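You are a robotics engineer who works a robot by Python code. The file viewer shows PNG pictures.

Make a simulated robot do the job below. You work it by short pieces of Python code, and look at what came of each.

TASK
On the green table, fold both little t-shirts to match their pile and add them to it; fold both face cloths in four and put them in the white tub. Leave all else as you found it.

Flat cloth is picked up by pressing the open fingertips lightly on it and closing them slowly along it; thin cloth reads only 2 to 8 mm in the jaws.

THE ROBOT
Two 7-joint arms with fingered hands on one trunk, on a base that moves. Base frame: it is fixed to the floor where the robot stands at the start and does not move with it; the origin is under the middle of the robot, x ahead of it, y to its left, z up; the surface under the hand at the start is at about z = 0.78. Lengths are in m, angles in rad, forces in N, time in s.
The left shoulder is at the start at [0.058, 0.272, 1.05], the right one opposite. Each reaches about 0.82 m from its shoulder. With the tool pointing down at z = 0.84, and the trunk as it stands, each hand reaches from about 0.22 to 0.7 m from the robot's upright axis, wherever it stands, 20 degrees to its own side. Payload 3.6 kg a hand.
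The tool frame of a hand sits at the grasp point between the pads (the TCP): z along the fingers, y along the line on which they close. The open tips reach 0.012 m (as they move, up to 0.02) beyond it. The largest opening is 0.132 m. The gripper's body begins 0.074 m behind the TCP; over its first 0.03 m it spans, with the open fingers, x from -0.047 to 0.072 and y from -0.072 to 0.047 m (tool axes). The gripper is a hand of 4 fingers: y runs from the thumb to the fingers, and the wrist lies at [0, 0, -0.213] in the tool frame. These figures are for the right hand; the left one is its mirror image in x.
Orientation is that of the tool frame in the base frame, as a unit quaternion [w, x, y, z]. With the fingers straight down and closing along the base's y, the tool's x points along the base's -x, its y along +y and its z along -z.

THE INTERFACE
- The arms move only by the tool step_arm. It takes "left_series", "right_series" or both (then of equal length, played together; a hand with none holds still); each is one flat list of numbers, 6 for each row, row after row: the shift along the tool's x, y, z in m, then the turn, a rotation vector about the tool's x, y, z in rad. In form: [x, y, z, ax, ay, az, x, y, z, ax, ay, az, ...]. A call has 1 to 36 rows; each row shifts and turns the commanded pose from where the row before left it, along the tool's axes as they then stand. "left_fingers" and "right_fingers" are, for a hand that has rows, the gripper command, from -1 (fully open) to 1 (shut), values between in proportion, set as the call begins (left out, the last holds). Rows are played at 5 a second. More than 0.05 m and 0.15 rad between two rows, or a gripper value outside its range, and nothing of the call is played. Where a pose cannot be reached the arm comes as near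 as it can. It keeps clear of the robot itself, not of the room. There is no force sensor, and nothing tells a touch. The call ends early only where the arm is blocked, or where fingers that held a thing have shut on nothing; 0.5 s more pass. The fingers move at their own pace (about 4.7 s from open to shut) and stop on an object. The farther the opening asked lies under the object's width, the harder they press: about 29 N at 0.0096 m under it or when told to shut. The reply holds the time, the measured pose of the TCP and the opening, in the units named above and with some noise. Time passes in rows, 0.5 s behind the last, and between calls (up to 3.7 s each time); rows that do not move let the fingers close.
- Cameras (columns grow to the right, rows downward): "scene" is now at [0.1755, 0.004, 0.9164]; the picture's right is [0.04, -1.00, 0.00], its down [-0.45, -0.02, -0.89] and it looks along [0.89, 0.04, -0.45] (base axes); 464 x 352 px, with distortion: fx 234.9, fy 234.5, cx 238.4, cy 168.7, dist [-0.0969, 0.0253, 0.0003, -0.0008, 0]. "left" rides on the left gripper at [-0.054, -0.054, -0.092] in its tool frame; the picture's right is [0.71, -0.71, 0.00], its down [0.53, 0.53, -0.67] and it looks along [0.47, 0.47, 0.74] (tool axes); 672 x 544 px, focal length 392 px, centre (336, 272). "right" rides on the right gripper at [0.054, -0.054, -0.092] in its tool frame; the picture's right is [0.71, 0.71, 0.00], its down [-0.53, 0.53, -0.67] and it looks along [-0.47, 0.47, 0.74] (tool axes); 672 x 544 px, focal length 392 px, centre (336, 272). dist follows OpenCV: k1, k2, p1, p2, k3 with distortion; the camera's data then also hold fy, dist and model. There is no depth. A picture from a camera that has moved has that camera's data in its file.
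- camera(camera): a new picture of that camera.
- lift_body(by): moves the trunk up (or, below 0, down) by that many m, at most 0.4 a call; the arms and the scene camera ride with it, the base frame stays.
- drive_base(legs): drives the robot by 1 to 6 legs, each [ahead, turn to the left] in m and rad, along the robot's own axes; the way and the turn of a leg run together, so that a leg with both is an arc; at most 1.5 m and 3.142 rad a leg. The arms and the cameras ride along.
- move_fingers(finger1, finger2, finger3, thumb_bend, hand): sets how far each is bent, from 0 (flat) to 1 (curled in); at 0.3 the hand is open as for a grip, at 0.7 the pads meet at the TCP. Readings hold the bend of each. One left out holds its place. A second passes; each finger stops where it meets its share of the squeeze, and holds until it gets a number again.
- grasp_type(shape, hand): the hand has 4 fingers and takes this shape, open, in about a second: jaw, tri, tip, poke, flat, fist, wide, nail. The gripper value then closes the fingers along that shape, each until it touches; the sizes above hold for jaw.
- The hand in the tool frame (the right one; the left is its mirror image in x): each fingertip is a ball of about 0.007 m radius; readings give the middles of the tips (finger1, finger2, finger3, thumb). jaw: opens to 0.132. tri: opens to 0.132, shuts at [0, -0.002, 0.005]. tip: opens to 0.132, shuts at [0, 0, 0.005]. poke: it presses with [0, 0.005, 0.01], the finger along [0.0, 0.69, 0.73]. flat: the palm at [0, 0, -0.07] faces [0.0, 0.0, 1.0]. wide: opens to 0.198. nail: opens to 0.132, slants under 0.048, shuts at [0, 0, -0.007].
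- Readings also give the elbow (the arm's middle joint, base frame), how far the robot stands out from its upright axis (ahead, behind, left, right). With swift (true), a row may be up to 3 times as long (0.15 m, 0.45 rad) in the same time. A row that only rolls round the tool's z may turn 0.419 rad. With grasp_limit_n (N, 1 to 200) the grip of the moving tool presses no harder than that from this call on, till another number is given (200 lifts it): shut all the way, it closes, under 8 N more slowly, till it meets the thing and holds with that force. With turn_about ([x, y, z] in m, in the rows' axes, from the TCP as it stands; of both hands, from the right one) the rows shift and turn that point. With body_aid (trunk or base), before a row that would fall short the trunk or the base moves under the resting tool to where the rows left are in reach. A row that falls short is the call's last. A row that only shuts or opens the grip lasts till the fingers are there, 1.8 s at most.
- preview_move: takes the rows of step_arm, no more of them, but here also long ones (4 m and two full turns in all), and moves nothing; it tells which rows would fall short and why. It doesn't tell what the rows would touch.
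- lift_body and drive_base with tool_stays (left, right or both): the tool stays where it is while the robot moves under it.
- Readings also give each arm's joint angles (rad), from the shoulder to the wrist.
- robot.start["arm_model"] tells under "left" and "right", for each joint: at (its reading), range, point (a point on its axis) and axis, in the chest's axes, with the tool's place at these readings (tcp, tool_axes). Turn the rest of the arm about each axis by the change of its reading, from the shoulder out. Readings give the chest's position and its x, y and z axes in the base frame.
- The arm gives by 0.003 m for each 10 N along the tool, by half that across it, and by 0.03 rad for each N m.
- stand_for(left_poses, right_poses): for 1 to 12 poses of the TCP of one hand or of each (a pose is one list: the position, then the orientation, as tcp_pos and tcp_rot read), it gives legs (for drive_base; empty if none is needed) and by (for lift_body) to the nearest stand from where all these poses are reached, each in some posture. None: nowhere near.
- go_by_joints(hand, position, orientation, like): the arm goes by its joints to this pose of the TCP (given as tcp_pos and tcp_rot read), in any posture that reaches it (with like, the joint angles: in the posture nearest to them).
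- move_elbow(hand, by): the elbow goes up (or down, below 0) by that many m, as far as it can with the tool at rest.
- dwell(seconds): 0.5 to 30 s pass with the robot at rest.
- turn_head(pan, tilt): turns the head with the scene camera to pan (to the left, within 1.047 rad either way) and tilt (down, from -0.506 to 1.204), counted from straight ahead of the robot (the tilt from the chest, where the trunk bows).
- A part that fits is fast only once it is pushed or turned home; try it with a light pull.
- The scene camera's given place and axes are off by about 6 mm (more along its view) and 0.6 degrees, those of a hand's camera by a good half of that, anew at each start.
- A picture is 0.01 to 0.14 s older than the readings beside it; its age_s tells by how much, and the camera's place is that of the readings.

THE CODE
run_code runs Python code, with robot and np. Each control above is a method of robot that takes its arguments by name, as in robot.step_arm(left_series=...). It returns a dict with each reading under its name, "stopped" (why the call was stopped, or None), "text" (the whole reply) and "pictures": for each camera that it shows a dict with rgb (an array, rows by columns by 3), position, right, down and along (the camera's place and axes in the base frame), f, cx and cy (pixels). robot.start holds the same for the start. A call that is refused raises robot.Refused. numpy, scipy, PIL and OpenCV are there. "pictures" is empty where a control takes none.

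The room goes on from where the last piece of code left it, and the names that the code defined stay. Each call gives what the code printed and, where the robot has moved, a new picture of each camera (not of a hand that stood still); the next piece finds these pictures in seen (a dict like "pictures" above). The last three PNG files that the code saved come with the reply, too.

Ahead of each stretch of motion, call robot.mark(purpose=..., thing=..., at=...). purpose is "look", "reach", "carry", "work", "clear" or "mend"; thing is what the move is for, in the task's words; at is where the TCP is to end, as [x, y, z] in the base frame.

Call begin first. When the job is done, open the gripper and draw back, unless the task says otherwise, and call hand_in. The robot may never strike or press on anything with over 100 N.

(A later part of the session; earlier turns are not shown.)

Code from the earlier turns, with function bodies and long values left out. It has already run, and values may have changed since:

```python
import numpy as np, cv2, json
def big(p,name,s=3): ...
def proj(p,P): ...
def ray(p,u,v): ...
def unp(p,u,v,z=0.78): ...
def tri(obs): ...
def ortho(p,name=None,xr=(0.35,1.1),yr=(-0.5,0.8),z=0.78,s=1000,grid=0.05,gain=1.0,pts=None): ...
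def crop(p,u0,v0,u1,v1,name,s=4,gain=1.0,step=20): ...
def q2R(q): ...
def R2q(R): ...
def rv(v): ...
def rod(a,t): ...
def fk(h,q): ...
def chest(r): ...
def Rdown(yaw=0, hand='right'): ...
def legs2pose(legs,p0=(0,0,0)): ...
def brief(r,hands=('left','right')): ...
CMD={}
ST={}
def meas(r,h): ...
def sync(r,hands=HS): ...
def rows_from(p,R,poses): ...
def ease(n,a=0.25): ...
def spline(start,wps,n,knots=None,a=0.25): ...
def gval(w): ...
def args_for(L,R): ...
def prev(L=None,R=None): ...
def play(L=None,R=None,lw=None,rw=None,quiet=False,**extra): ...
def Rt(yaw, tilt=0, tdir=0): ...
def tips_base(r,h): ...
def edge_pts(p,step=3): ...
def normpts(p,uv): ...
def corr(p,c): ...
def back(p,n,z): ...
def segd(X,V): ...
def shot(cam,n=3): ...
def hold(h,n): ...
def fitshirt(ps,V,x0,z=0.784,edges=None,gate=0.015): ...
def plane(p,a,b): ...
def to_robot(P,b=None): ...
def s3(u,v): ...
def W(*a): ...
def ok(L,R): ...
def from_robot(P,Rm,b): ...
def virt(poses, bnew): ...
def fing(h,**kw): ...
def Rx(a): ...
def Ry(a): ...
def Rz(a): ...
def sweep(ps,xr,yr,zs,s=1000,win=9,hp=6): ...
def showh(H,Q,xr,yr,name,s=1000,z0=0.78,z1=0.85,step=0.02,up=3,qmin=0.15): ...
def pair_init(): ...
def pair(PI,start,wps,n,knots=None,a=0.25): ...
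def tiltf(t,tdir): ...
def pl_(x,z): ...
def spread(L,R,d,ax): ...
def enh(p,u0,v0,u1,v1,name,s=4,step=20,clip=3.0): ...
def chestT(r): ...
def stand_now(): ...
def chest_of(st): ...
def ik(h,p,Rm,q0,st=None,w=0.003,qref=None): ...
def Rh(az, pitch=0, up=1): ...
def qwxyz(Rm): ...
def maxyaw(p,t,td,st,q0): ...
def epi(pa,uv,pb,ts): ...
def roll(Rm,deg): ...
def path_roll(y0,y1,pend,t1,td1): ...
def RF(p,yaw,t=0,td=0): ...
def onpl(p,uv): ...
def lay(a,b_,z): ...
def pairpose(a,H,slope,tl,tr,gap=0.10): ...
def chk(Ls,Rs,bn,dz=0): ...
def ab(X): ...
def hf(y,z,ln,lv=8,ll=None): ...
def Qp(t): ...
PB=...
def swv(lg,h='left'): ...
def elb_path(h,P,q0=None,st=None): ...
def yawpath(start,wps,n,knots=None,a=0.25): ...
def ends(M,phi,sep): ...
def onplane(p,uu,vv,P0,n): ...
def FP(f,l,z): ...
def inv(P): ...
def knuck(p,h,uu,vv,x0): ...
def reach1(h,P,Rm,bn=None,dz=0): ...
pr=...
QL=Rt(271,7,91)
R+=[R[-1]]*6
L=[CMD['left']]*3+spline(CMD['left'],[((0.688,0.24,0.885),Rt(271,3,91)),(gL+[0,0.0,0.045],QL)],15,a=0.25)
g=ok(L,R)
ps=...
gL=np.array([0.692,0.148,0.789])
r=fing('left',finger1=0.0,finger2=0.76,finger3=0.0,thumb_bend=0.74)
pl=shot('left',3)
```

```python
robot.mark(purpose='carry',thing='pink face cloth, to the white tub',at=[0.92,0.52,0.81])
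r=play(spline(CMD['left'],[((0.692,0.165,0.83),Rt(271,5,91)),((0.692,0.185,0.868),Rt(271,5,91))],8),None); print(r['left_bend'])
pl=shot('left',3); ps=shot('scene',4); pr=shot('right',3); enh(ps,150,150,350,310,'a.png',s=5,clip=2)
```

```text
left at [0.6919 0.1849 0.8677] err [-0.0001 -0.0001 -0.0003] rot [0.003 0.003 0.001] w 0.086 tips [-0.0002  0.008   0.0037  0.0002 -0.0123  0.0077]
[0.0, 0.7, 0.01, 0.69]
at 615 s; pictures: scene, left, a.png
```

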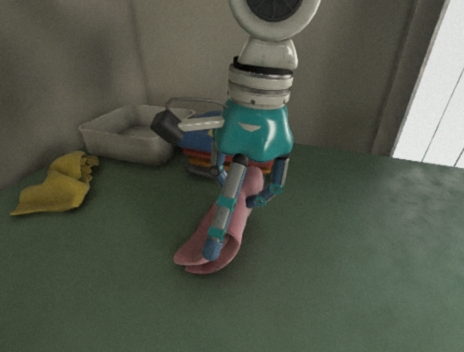

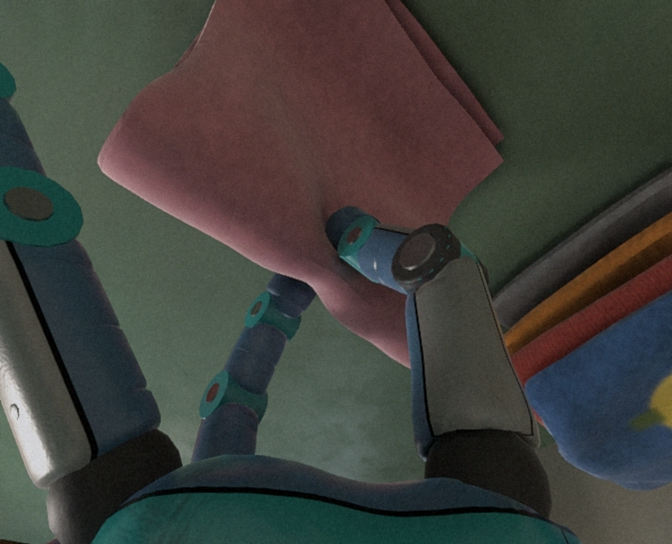

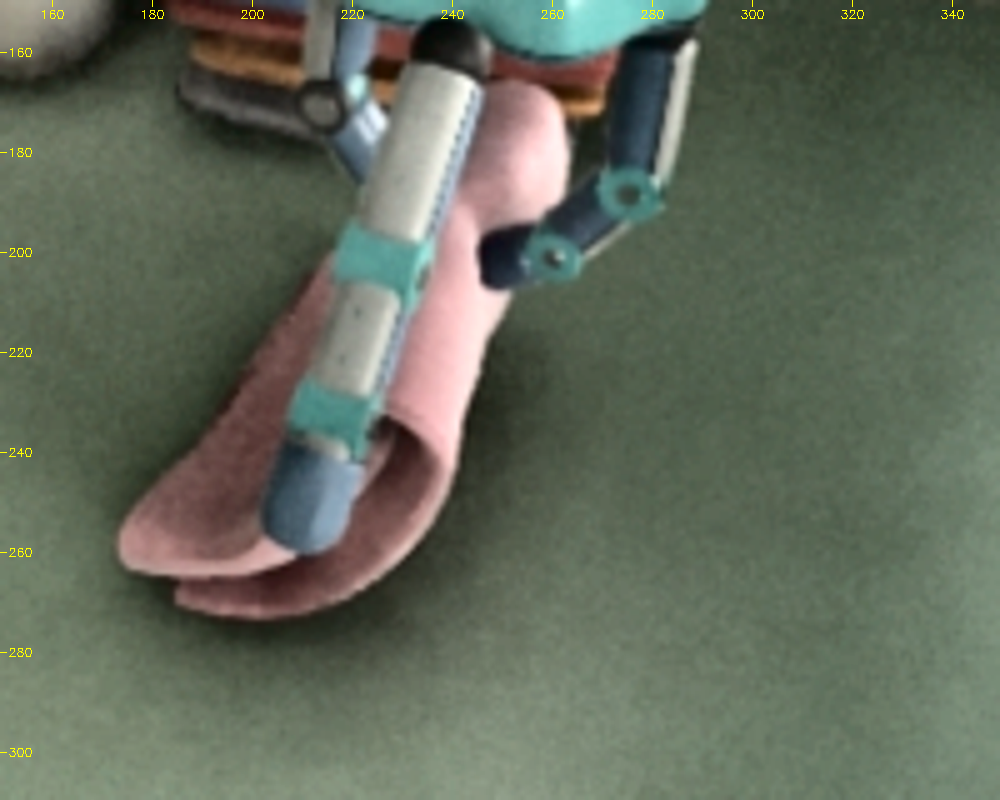

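```python
L=spline(CMD['left'],[((0.69,0.23,0.94),Rt(274,5,94)),((0.67,0.36,0.99),Rt(280,8,100)),((0.665,0.47,1.0),Rt(283,14,103))],16,a=0.2)
g=ok(L,None); print(g,[(x[0].round(2).tolist(),x[1][6].round(2)) for x in elb_path('left',L)[::5]])
print(legs2pose([[0,-0.2]],ST['r']['robot x, y, heading']))
```

```text
(True, 'every row is in reach') [([0.59, 0.36, 1.28], np.float64(2.84)), ([0.56, 0.43, 1.34], np.float64(2.76)), ([0.49, 0.51, 1.36], np.float64(2.64)), ([0.46, 0.54, 1.36], np.float64(2.51))]
[0.3124 0.0666 0.    ]
at 615 s; pictures: scene
```

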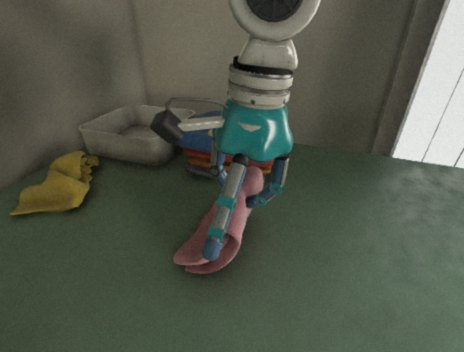

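```python
r=play(L,None)
r=robot.drive_base(legs=[[0,-0.18]]); ST['r']=r; brief(r); sync(r)
ps=shot('scene',8); pl=shot('left',4); big(ps,'a.png',2); big(pl,'b.png',1)
```

```text
left at [0.6656 0.4701 0.9998] err [ 0.0006  0.0001 -0.0002] rot [-0.002 -0.002 -0.001] w 0.086 tips [-0.0002  0.008   0.0037  0.0002 -0.0123  0.0077]
t 620.0 stopped None base [0.3107, 0.0732, 0.023] chest [0.3167, 0.0745, 1.1592] out [0.54, 0.26, 0.52, 0.56]
  left [0.7302, 0.4105, 0.9993] [-0.121, 0.992, 0.026, -0.002] w 0.086 bend [0.0, 0.71, 0.0, 0.69] q [2.15, 1.134, -2.232, 1.95, -1.262, 1.194, 2.538] elb [0.5462, 0.5269, 1.3521]
  right [0.6275, -0.1412, 0.9609] [-0.003, 0.174, 0.985, 0.002] w 0.0354 bend [0.05, 0.6, 0.05, 0.6] q [1.836, 1.222, -1.806, 2.403, 1.677, -1.133, 0.26] elb [0.5759, -0.4008, 1.2941]
at 623 s; pictures: scene, right, left, a.png, b.png
```

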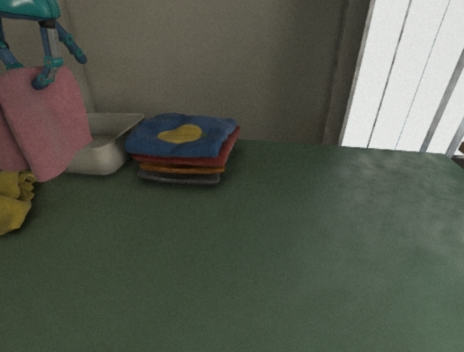

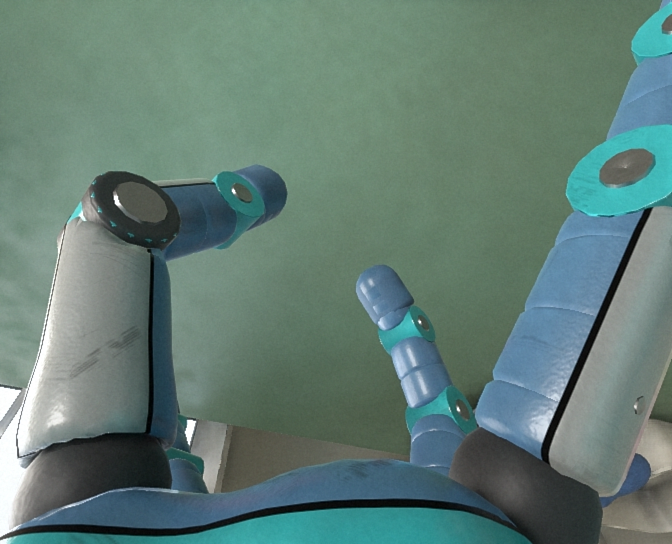

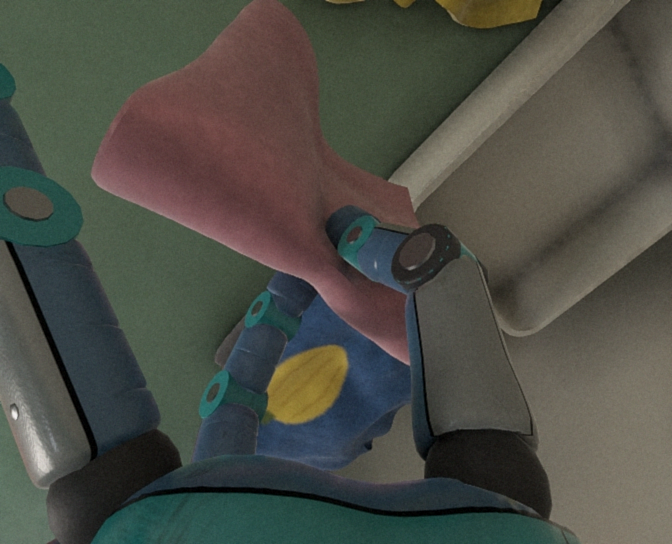

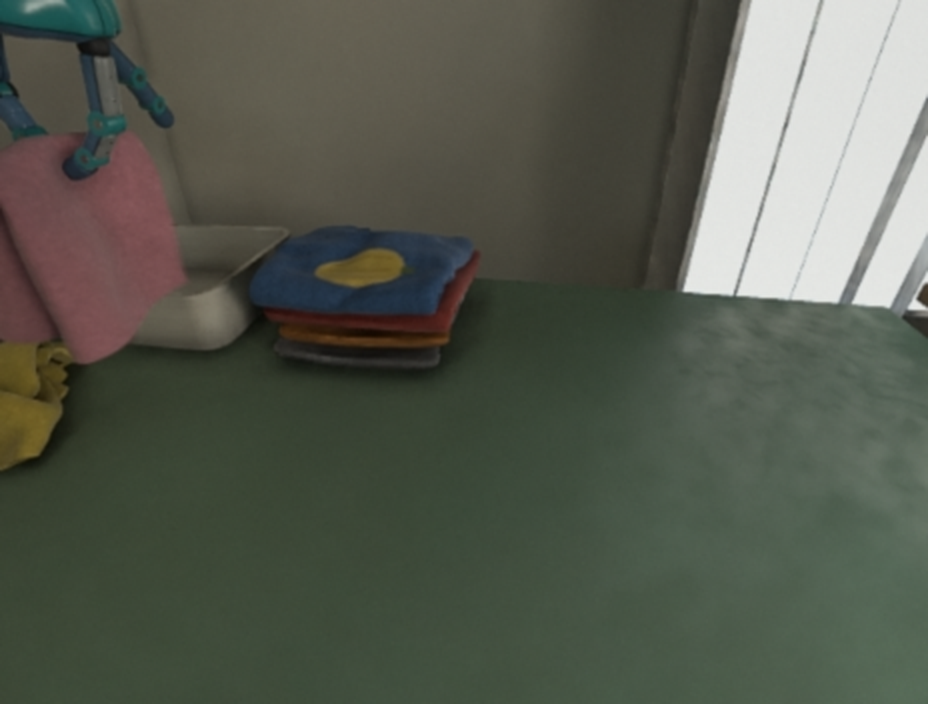

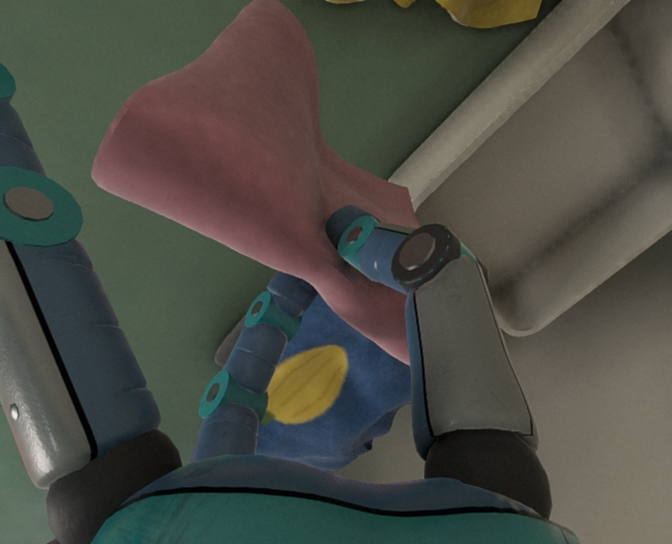

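```python
print('far-right rim',tri([(pl,521,336),(ps,144.5,115.5)]))
ortho(pl,'a.png',xr=(0.74,1.08),yr=(0.36,0.72),z=0.852,s=2400,gain=2.0,grid=0.02)
ortho(pl,'b.png',xr=(0.74,1.08),yr=(0.36,0.72),z=0.785,s=2400,gain=2.0,grid=0.02)
ortho(PB['scene'],'c.png',xr=(0.74,1.08),yr=(0.36,0.72),z=0.852,s=2400,gain=2.0,grid=0.02)
print('far low corner',tri([(pl,408,187),(ps,93,141)]))
```

```text
far-right rim (array([1.0229, 0.4376, 0.8455]), [array([0.8, 2.5]), array([-0.5,  0.8])])
far low corner (array([0.817 , 0.4426, 0.8594]), [array([ 2.7, 19.7]), array([-6. ,  4.4])])
at 623 s; pictures: a.png, b.png, c.png
```

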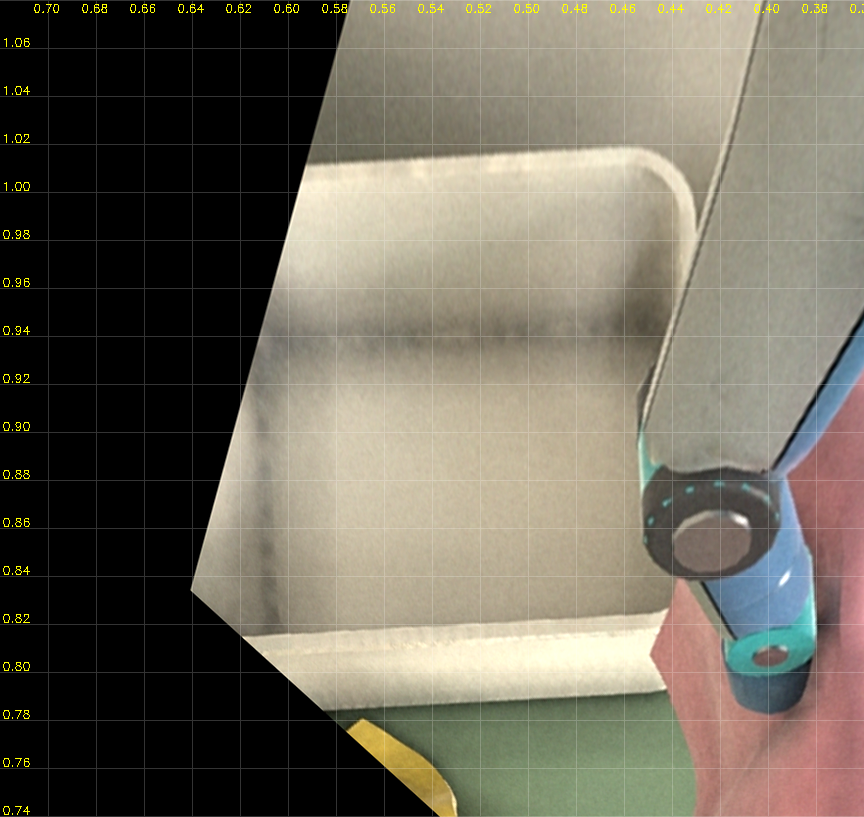

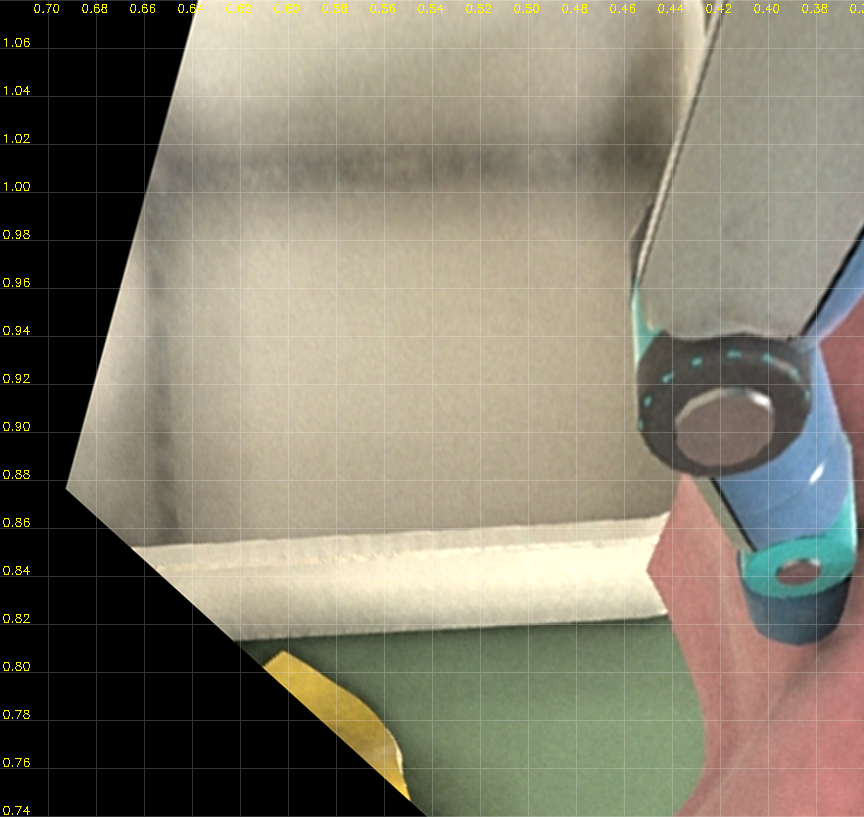

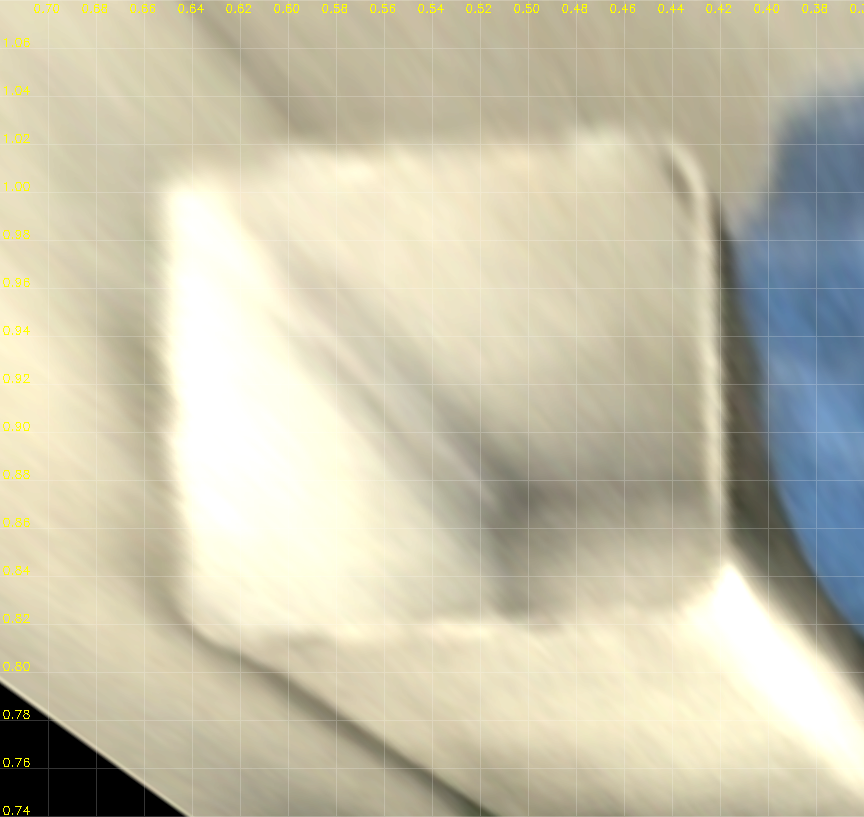

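```python
def TQ(t): return Rt(273,t,93)
def tub(y,z): return np.array([0.918-(y-0.54)*0.052,y,z])
robot.mark(purpose='carry',thing='pink face cloth, into the white tub',at=tub(0.51,0.851).tolist())
L=spline(CMD['left'],[((0.83,0.50,1.002),TQ(14)),(tub(0.565,0.985),TQ(14)),(tub(0.575,0.925),TQ(15))],18,knots=[0,0.38,0.72,1],a=0.22)
L2=spline(L[-1],[(tub(0.568,0.90),TQ(17)),(tub(0.535,0.868),TQ(24)),(tub(0.51,0.851),TQ(28))],10)
g=ok(L+L2,None); print(g,[(x[0].round(2).tolist(),x[1][6].round(2)) for x in elb_path('left',L+L2)[::4]])
if g[0]:
    r=play(L,None); brief(r,('left',))
    pl=shot('left',4); ps=shot('scene',4); crop(ps,0,40,200,200,'a.png',s=5,gain=1.8)
```

```text
(True, 'every row is in reach') [([0.54, 0.52, 1.35], np.float64(2.51)), ([0.55, 0.53, 1.33], np.float64(2.26)), ([0.59, 0.51, 1.29], np.float64(1.89)), ([0.64, 0.46, 1.2], np.float64(1.53)), ([0.64, 0.45, 1.17], np.float64(1.51)), ([0.64, 0.44, 1.15], np.float64(1.56)), ([0.65, 0.42, 1.14], np.float64(1.77))]
left at [0.9166 0.575  0.9249] err [ 0.0004 -0.     -0.0001] rot [-0.003 -0.001 -0.002] w 0.086 tips [-0.0002  0.008   0.0037  0.0002 -0.0123  0.0077]
t 627.8 stopped None base [0.3107, 0.0732, 0.023] chest [0.3176, 0.074, 1.1589] out [0.73, 0.26, 0.53, 0.56]
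  left [0.9166, 0.575, 0.9249] [-0.129, 0.991, 0.025, -0.003] w 0.086 bend [0.0, 0.71, 0.0, 0.69] q [1.553, 0.766, -2.025, 0.529, -1.129, 1.312, 1.611] elb [0.638, 0.4761, 1.189]
at 629 s; pictures: scene, left, a.png
```

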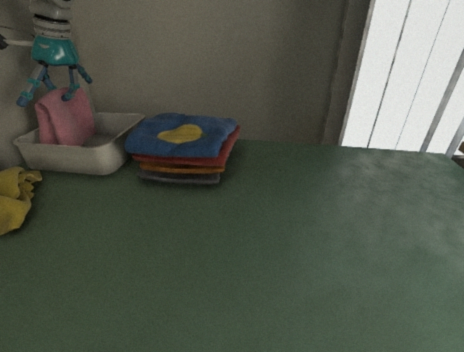

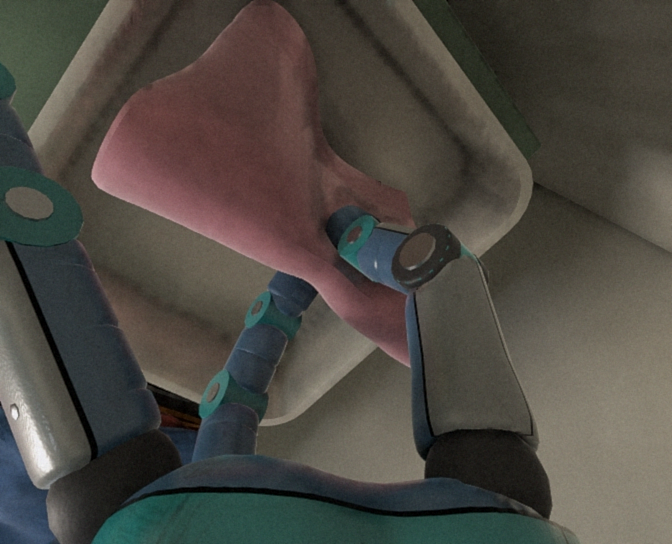

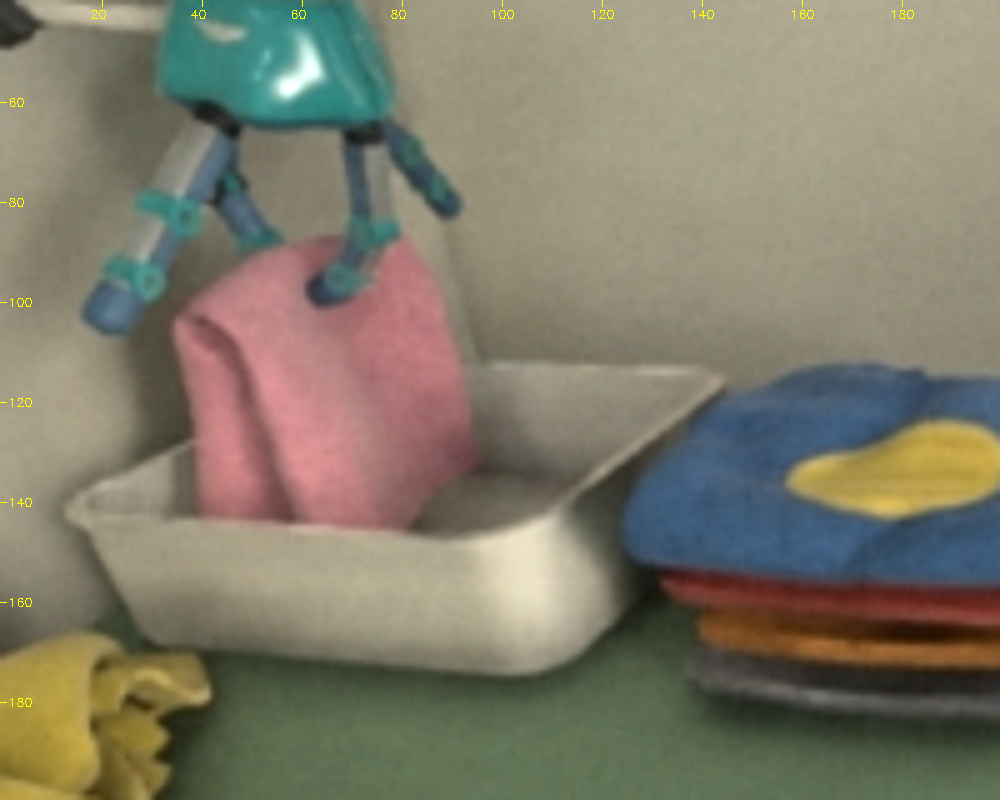

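```python
ex=np.array([1.,0,0])
for x in (0.965,0.975,0.985): print(x,onplane(ps,95,133,np.array([x,0,0]),ex).round(3),onplane(ps,80,87,np.array([x,0,0]),ex).round(3))
for x in (0.85,0.86,0.87): print(x,[onplane(ps,a,b_,np.array([x,0,0]),ex).round(3) for a,b_ in [(35,104),(40,143),(58,143)]])
for z in (0.81,0.82): print(z,[unp(pl,a,b_,z).round(3) for a,b_ in [(262,0),(312,45),(320,130),(408,192)]])
```

```text
0.965 [0.965 0.556 0.813] [0.965 0.559 0.933]
0.975 [0.975 0.566 0.808] [0.975 0.569 0.93 ]
0.985 [0.985 0.575 0.803] [0.985 0.578 0.928]
0.85 [array([0.85 , 0.572, 0.926]), array([0.85 , 0.606, 0.835]), array([0.85 , 0.553, 0.839])]
0.86 [array([0.86 , 0.585, 0.922]), array([0.86 , 0.62 , 0.829]), array([0.86 , 0.566, 0.833])]
0.87 [array([0.87 , 0.598, 0.919]), array([0.87 , 0.634, 0.823]), array([0.87 , 0.578, 0.828])]
0.81 [array([0.853, 0.621, 0.81 ]), array([0.881, 0.625, 0.81 ]), array([0.913, 0.6  , 0.81 ]), array([0.979, 0.614, 0.81 ])]
0.82 [array([0.853, 0.621, 0.82 ]), array([0.88 , 0.625, 0.82 ]), array([0.911, 0.601, 0.82 ]), array([0.973, 0.613, 0.82 ])]
at 629 s; pictures: none, as the robot has not moved
```

```python
L=spline(CMD['left'],[(tub(0.596,0.918),TQ(29)),(tub(0.586,0.896),TQ(31)),(tub(0.548,0.872),TQ(31)),(tub(0.512,0.853),TQ(30))],20,knots=[0,0.28,0.45,0.73,1],a=0.2)
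g=ok(L,None); print(g)
if g[0]:
    r=play(L,None); brief(r,('left',))
    pl=shot('left',4); ps=shot('scene',4); crop(ps,0,40,200,200,'a.png',s=5,gain=1.8)
    ortho(pl,'b.png',xr=(0.78,1.06),yr=(0.40,0.68),z=0.80,s=2800,gain=2.0,grid=0.02)
```

```text
(True, 'every row is in reach')
left at [0.9193 0.5114 0.8537] err [-0.0002 -0.0006  0.0007] rot [ 0.     0.001 -0.   ] w 0.0864 tips [-0.0003  0.0067  0.0031  0.0002 -0.0123  0.0077]
t 633.0 stopped None base [0.3107, 0.0732, 0.023] chest [0.3177, 0.0739, 1.1589] out [0.73, 0.26, 0.45, 0.56]
  left [0.9193, 0.5114, 0.8537] [-0.259, 0.966, 0.025, -0.007] w 0.0864 bend [0.0, 0.71, 0.0, 0.69] q [1.501, 0.531, -2.157, 0.567, -1.309, 1.26, 1.946] elb [0.655, 0.416, 1.1479]
at 633 s; pictures: scene, left, a.png, b.png
```

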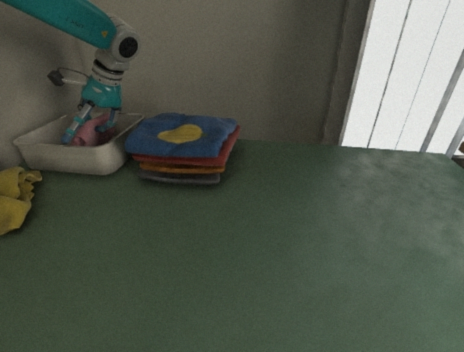

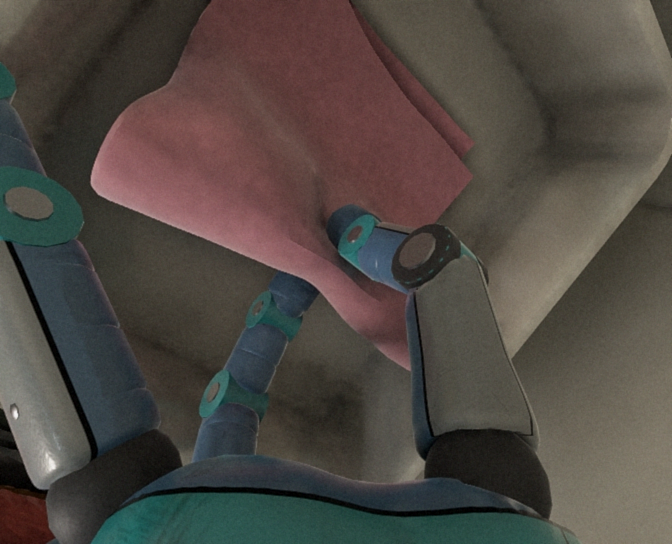

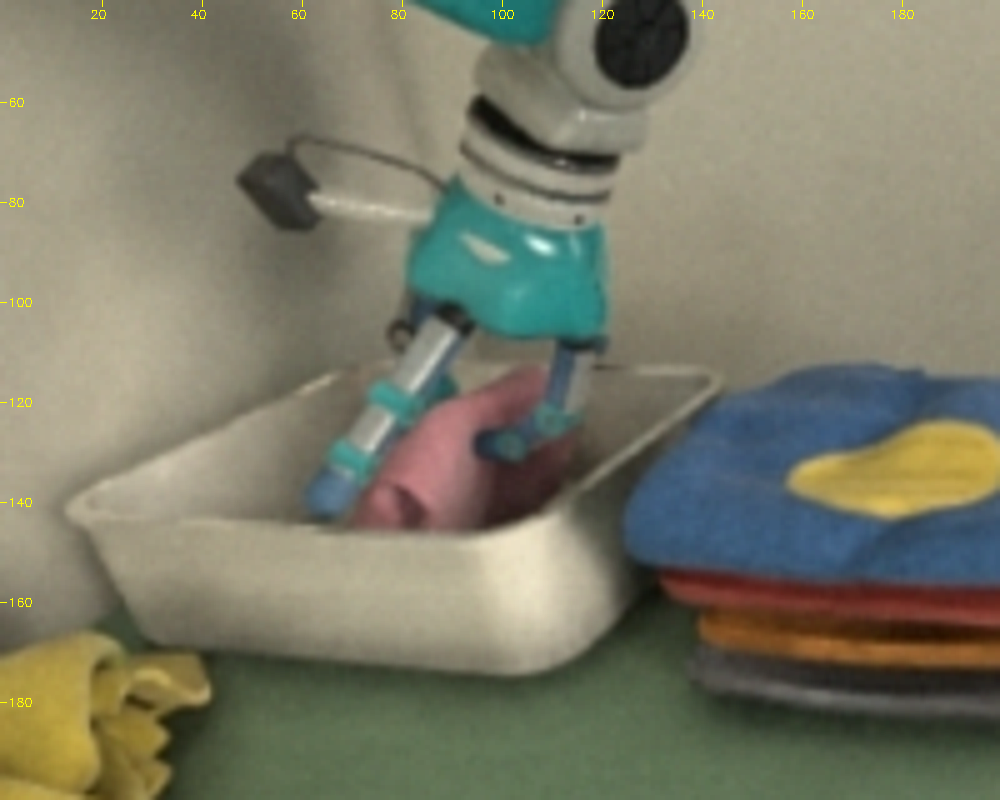

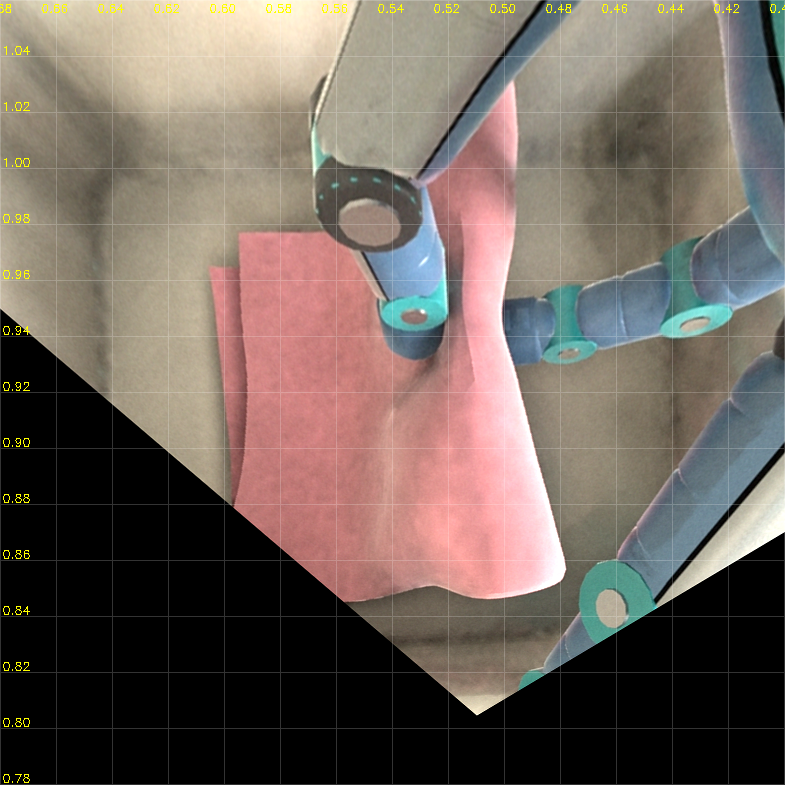

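```python
robot.mark(purpose='clear',thing='pink face cloth in the tub',at=[0.86,0.49,0.95])
p0=CMD['left'][0]
L=hold('left',4)+spline(CMD['left'],[(p0+[0,-0.012,0.014],TQ(29)),(p0+[-0.005,-0.024,0.05],TQ(22)),((0.875,0.50,0.955),TQ(10))],11,knots=[0,0.25,0.55,1],a=0.3)
g=ok(L,None); print(g)
if g[0]:
    r=play(L,None,lw=0.03); brief(r,('left',))
    pl=shot('left',5); ps=shot('scene',4); crop(ps,0,40,200,200,'a.png',s=5,gain=1.8)
    ortho(pl,'b.png',xr=(0.78,1.06),yr=(0.40,0.68),z=0.80,s=2800,gain=2.0,grid=0.02)
```

```text
(True, 'every row is in reach')
left at [0.8753 0.5002 0.9557] err [0.0003 0.0002 0.0007] rot [-0.    -0.    -0.002] w 0.0299 tips [-0.0005  0.022   0.0061 -0.0002 -0.0226  0.0057]
t 637.1 stopped None base [0.3107, 0.0732, 0.023] chest [0.3176, 0.074, 1.1589] out [0.68, 0.26, 0.51, 0.56]
  left [0.8753, 0.5002, 0.9557] [-0.087, 0.996, 0.025, -0.002] w 0.0299 bend [0.03, 0.61, 0.06, 0.6] q [1.747, 0.977, -2.028, 1.131, -1.178, 1.257, 1.958] elb [0.6061, 0.5141, 1.2578]
at 637 s; pictures: scene, left, a.png, b.png
```

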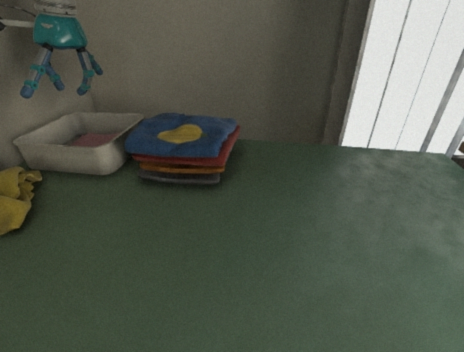

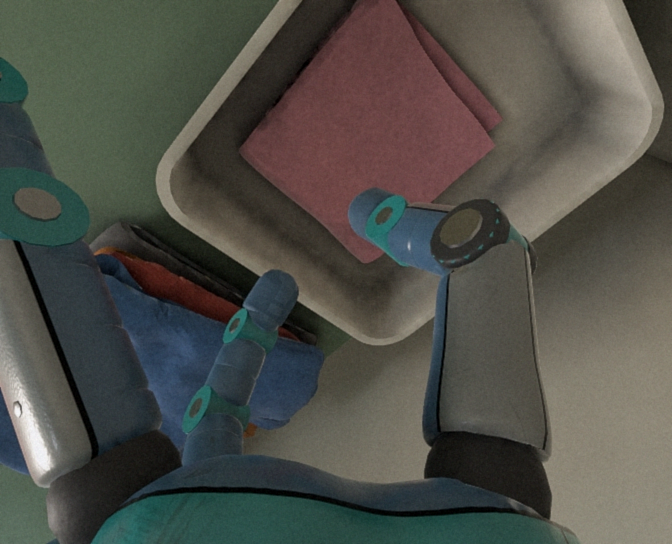

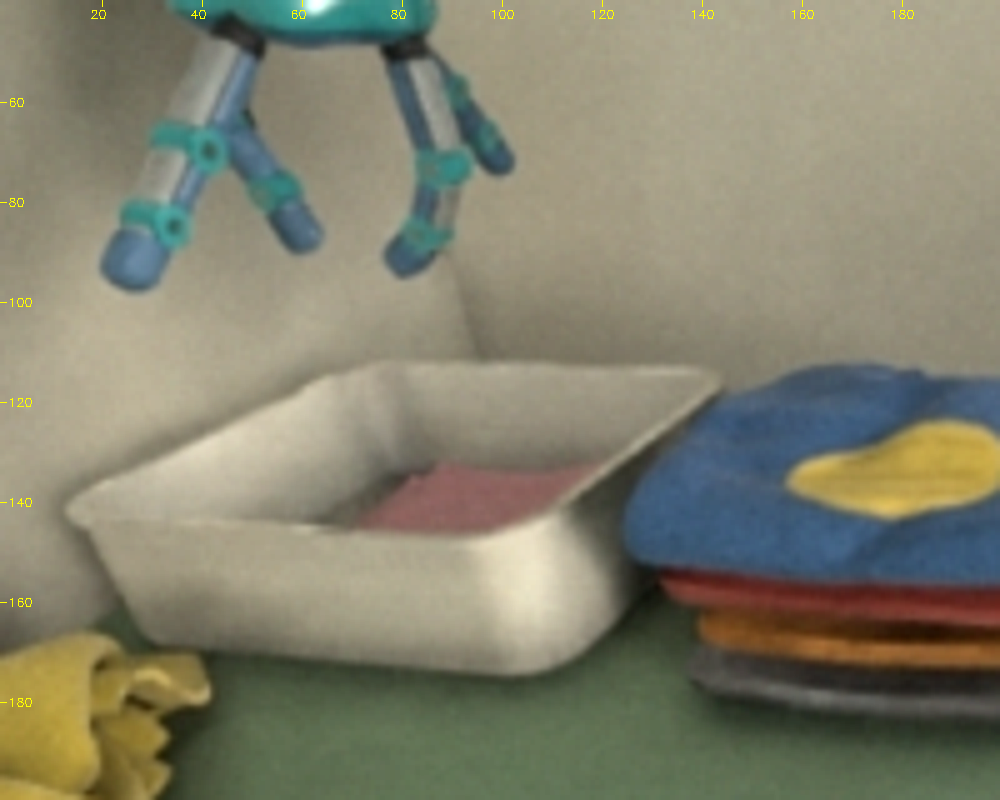

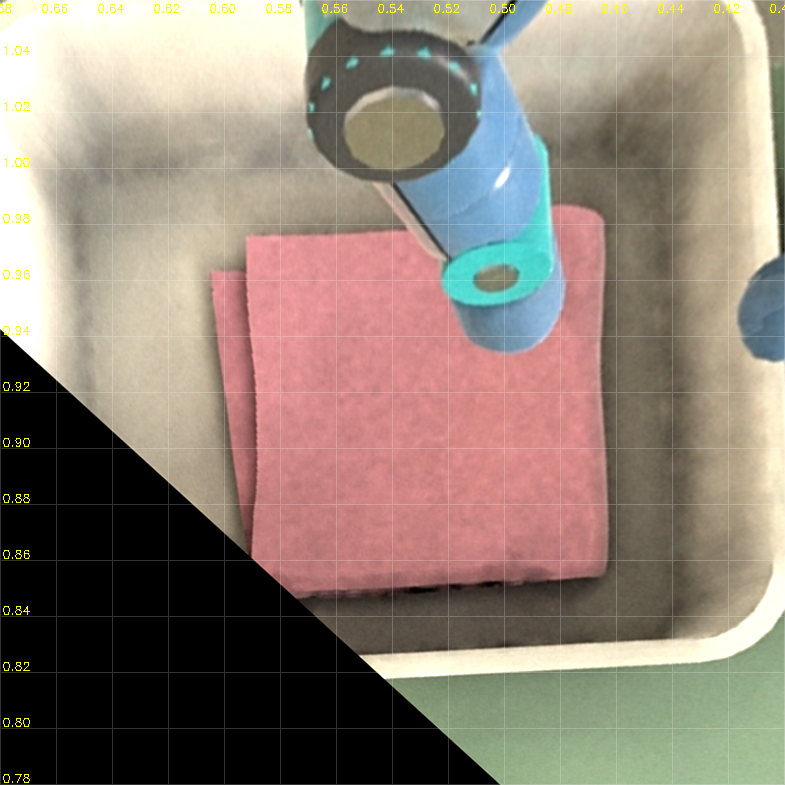

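```python
pl=shot('left',10); enh(pl,220,0,420,180,'a.png',s=6,clip=3)
robot.mark(purpose='look',thing='yellow face cloth',at=CMD['left'][0].tolist())
r=robot.turn_head(pan=0.85,tilt=0.6); ST['r']=r
ps=shot('scene',12); enh(ps,150,75,300,185,'b.png',s=8,step=10); big(ps,'c.png',2)
```

```text
at 639 s; pictures: scene, a.png, b.png, c.png
```

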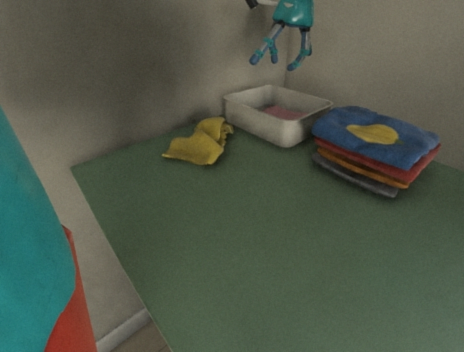

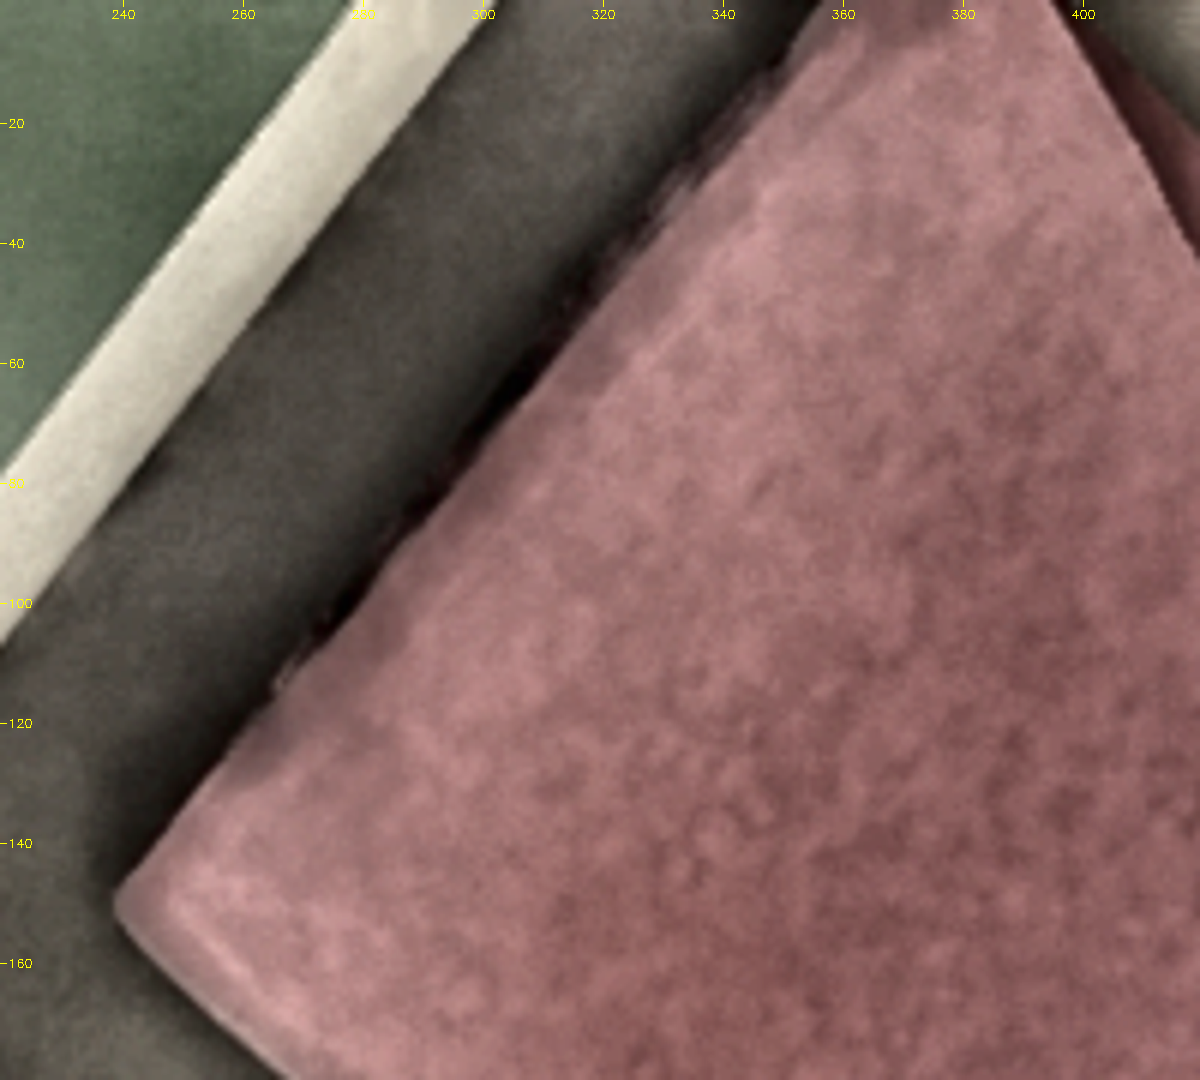

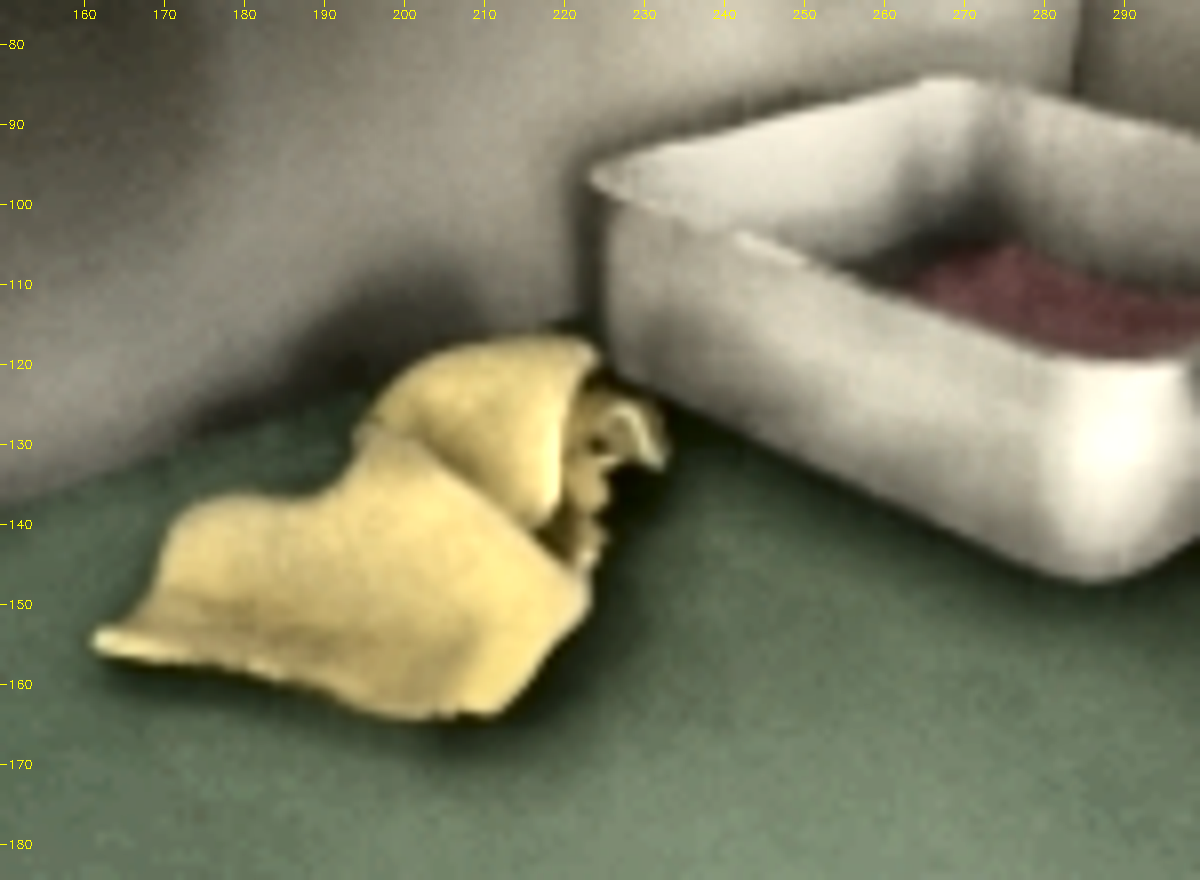

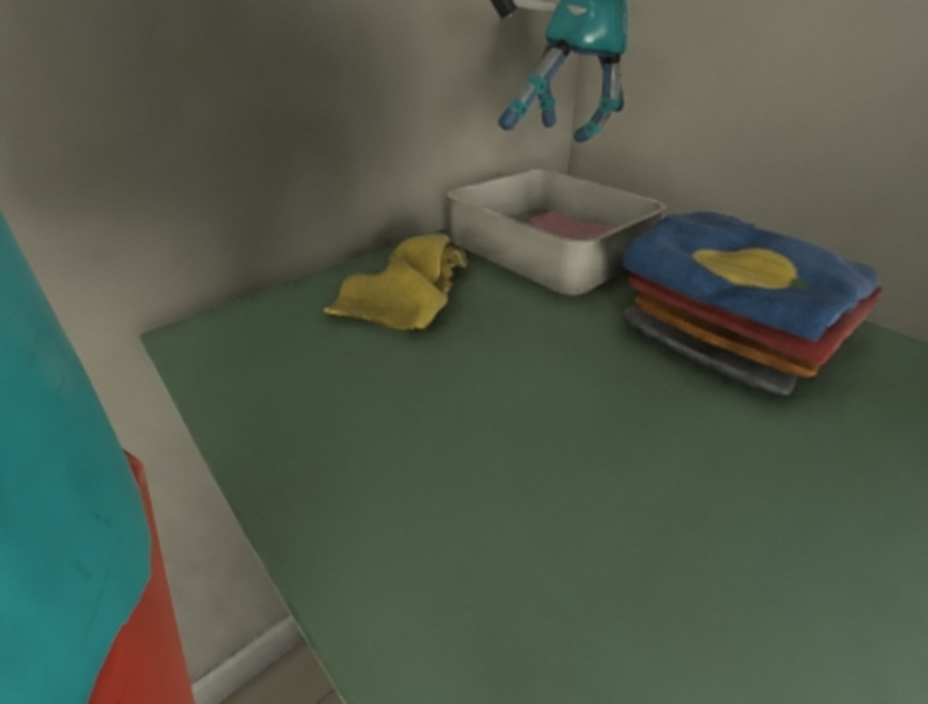

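```python
b=ST['r']['robot x, y, heading']
for legs in ([[-0.06,0.33]],[[-0.08,0.3]],[[-0.05,0.45]]):
    bn=legs2pose(legs,b); st=(bn[0],bn[1],bn[2],1.159)
    P0=from_robot(to_robot(CMD['left'][0]),Rz(-np.degrees(b[2]))@CMD['left'][1],list(bn))
    Lp=spline(P0,[((0.66,0.50,0.95),Rt(200)),((0.62,0.52,0.92),Rt(100)),((0.61,0.555,0.88),Rt(15)),((0.615,0.565,0.79),Rt(15))],24)
    o=elb_path('left',Lp,st=st)
    print(legs,bn.round(3),'hand after drive',P0[0].round(3),[(x[0][1].round(2),x[1][6].round(2),round(x[2],3)) for x in o[::4]+o[-1:]])
```

```text
[[-0.06, 0.33]] [0.252 0.062 0.353] hand after drive [0.648 0.649 0.955] [(np.float64(0.57), np.float64(1.92), np.float64(0.0)), (np.float64(0.57), np.float64(1.65), np.float64(0.0)), (np.float64(0.56), np.float64(0.85), np.float64(0.0)), (np.float64(0.59), np.float64(-0.41), np.float64(0.0)), (np.float64(0.6), np.float64(-1.78), np.float64(0.0)), (np.float64(0.6), np.float64(-2.6), np.float64(0.0)), (np.float64(0.6), np.float64(-2.64), np.float64(0.0))]
[[-0.08, 0.3]] [0.232 0.059 0.323] hand after drive [0.645 0.634 0.955] [(np.float64(0.56), np.float64(1.92), np.float64(0.0)), (np.float64(0.56), np.float64(1.61), np.float64(0.0)), (np.float64(0.56), np.float64(0.77), np.float64(0.0)), (np.float64(0.58), np.float64(-0.49), np.float64(0.0)), (np.float64(0.6), np.float64(-1.84), np.float64(0.0)), (np.float64(0.6), np.float64(-2.63), np.float64(0.0)), (np.float64(0.59), np.float64(-2.67), np.float64(0.0))]
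[[-0.05, 0.45]] [0.263 0.061 0.473] hand after drive [0.585 0.691 0.955] [(np.float64(0.58), np.float64(1.92), np.float64(0.0)), (np.float64(0.56), np.float64(1.68), np.float64(0.0)), (np.float64(0.55), np.float64(0.95), np.float64(0.0)), (np.float64(0.56), np.float64(-0.29), np.float64(0.0)), (np.float64(0.59), np.float64(-1.75), np.float64(0.0)), (np.float64(0.59), np.float64(-2.68), np.float64(0.0)), (np.float64(0.57), np.float64(-2.73), np.float64(0.0))]
at 639 s; pictures: none, as the robot has not moved
```

```python
robot.mark(purpose='reach',thing='yellow face cloth, corner',at=[0.615,0.565,0.79])
legs=[[-0.07,0.45]]; bn=legs2pose(legs,b); print(bn)
Pv=virt([(np.array([0.625,0.46,0.96]),Rt(130))],bn)[0]; print(Pv[0])
L=spline(CMD['left'],[((0.85,0.38,0.975),Rt(190,3,93)),Pv],24,a=0.12)
g=ok(L,None); print(g)
if g[0]:
    r=play(L,None,lw=0.034)
    r=robot.drive_base(legs=legs); ST['r']=r; brief(r); sync(r)
    r=robot.turn_head(pan=0.35,tilt=0.6); ST['r']=r
    ps=shot('scene',8); pl=shot('left',5); big(ps,'a.png',2); big(pl,'b.png',2)
```

```text
[0.2434 0.0562 0.473 ]
[0.83   0.2709 0.96  ]
(True, 'every row is in reach')
left at [0.8296 0.2707 0.9604] err [-0.0004 -0.0002  0.0004] rot [0.004 0.002 0.001] w 0.0337 tips [-0.0001  0.0235  0.0066  0.0004 -0.0238  0.0049]
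t 645.8 stopped None base [0.2474, 0.0387, 0.473] chest [0.2538, 0.0411, 1.1593] out [0.63, 0.26, 0.46, 0.56]
  left [0.631, 0.4404, 0.9612] [-0.001, -0.34, 0.94, 0.002] w 0.0337 bend [0.03, 0.6, 0.06, 0.59] q [1.693, 0.819, -1.651, 1.461, -1.304, 1.311, -0.426] elb [0.3671, 0.536, 1.2431]
  right [0.6266, -0.0191, 0.9613] [-0.004, -0.048, 0.999, 0.002] w 0.0354 bend [0.05, 0.6, 0.05, 0.6] q [1.836, 1.22, -1.805, 2.405, 1.677, -1.133, 0.264] elb [0.693, -0.276, 1.294]
at 647 s; pictures: scene, right, left, a.png, b.png
```

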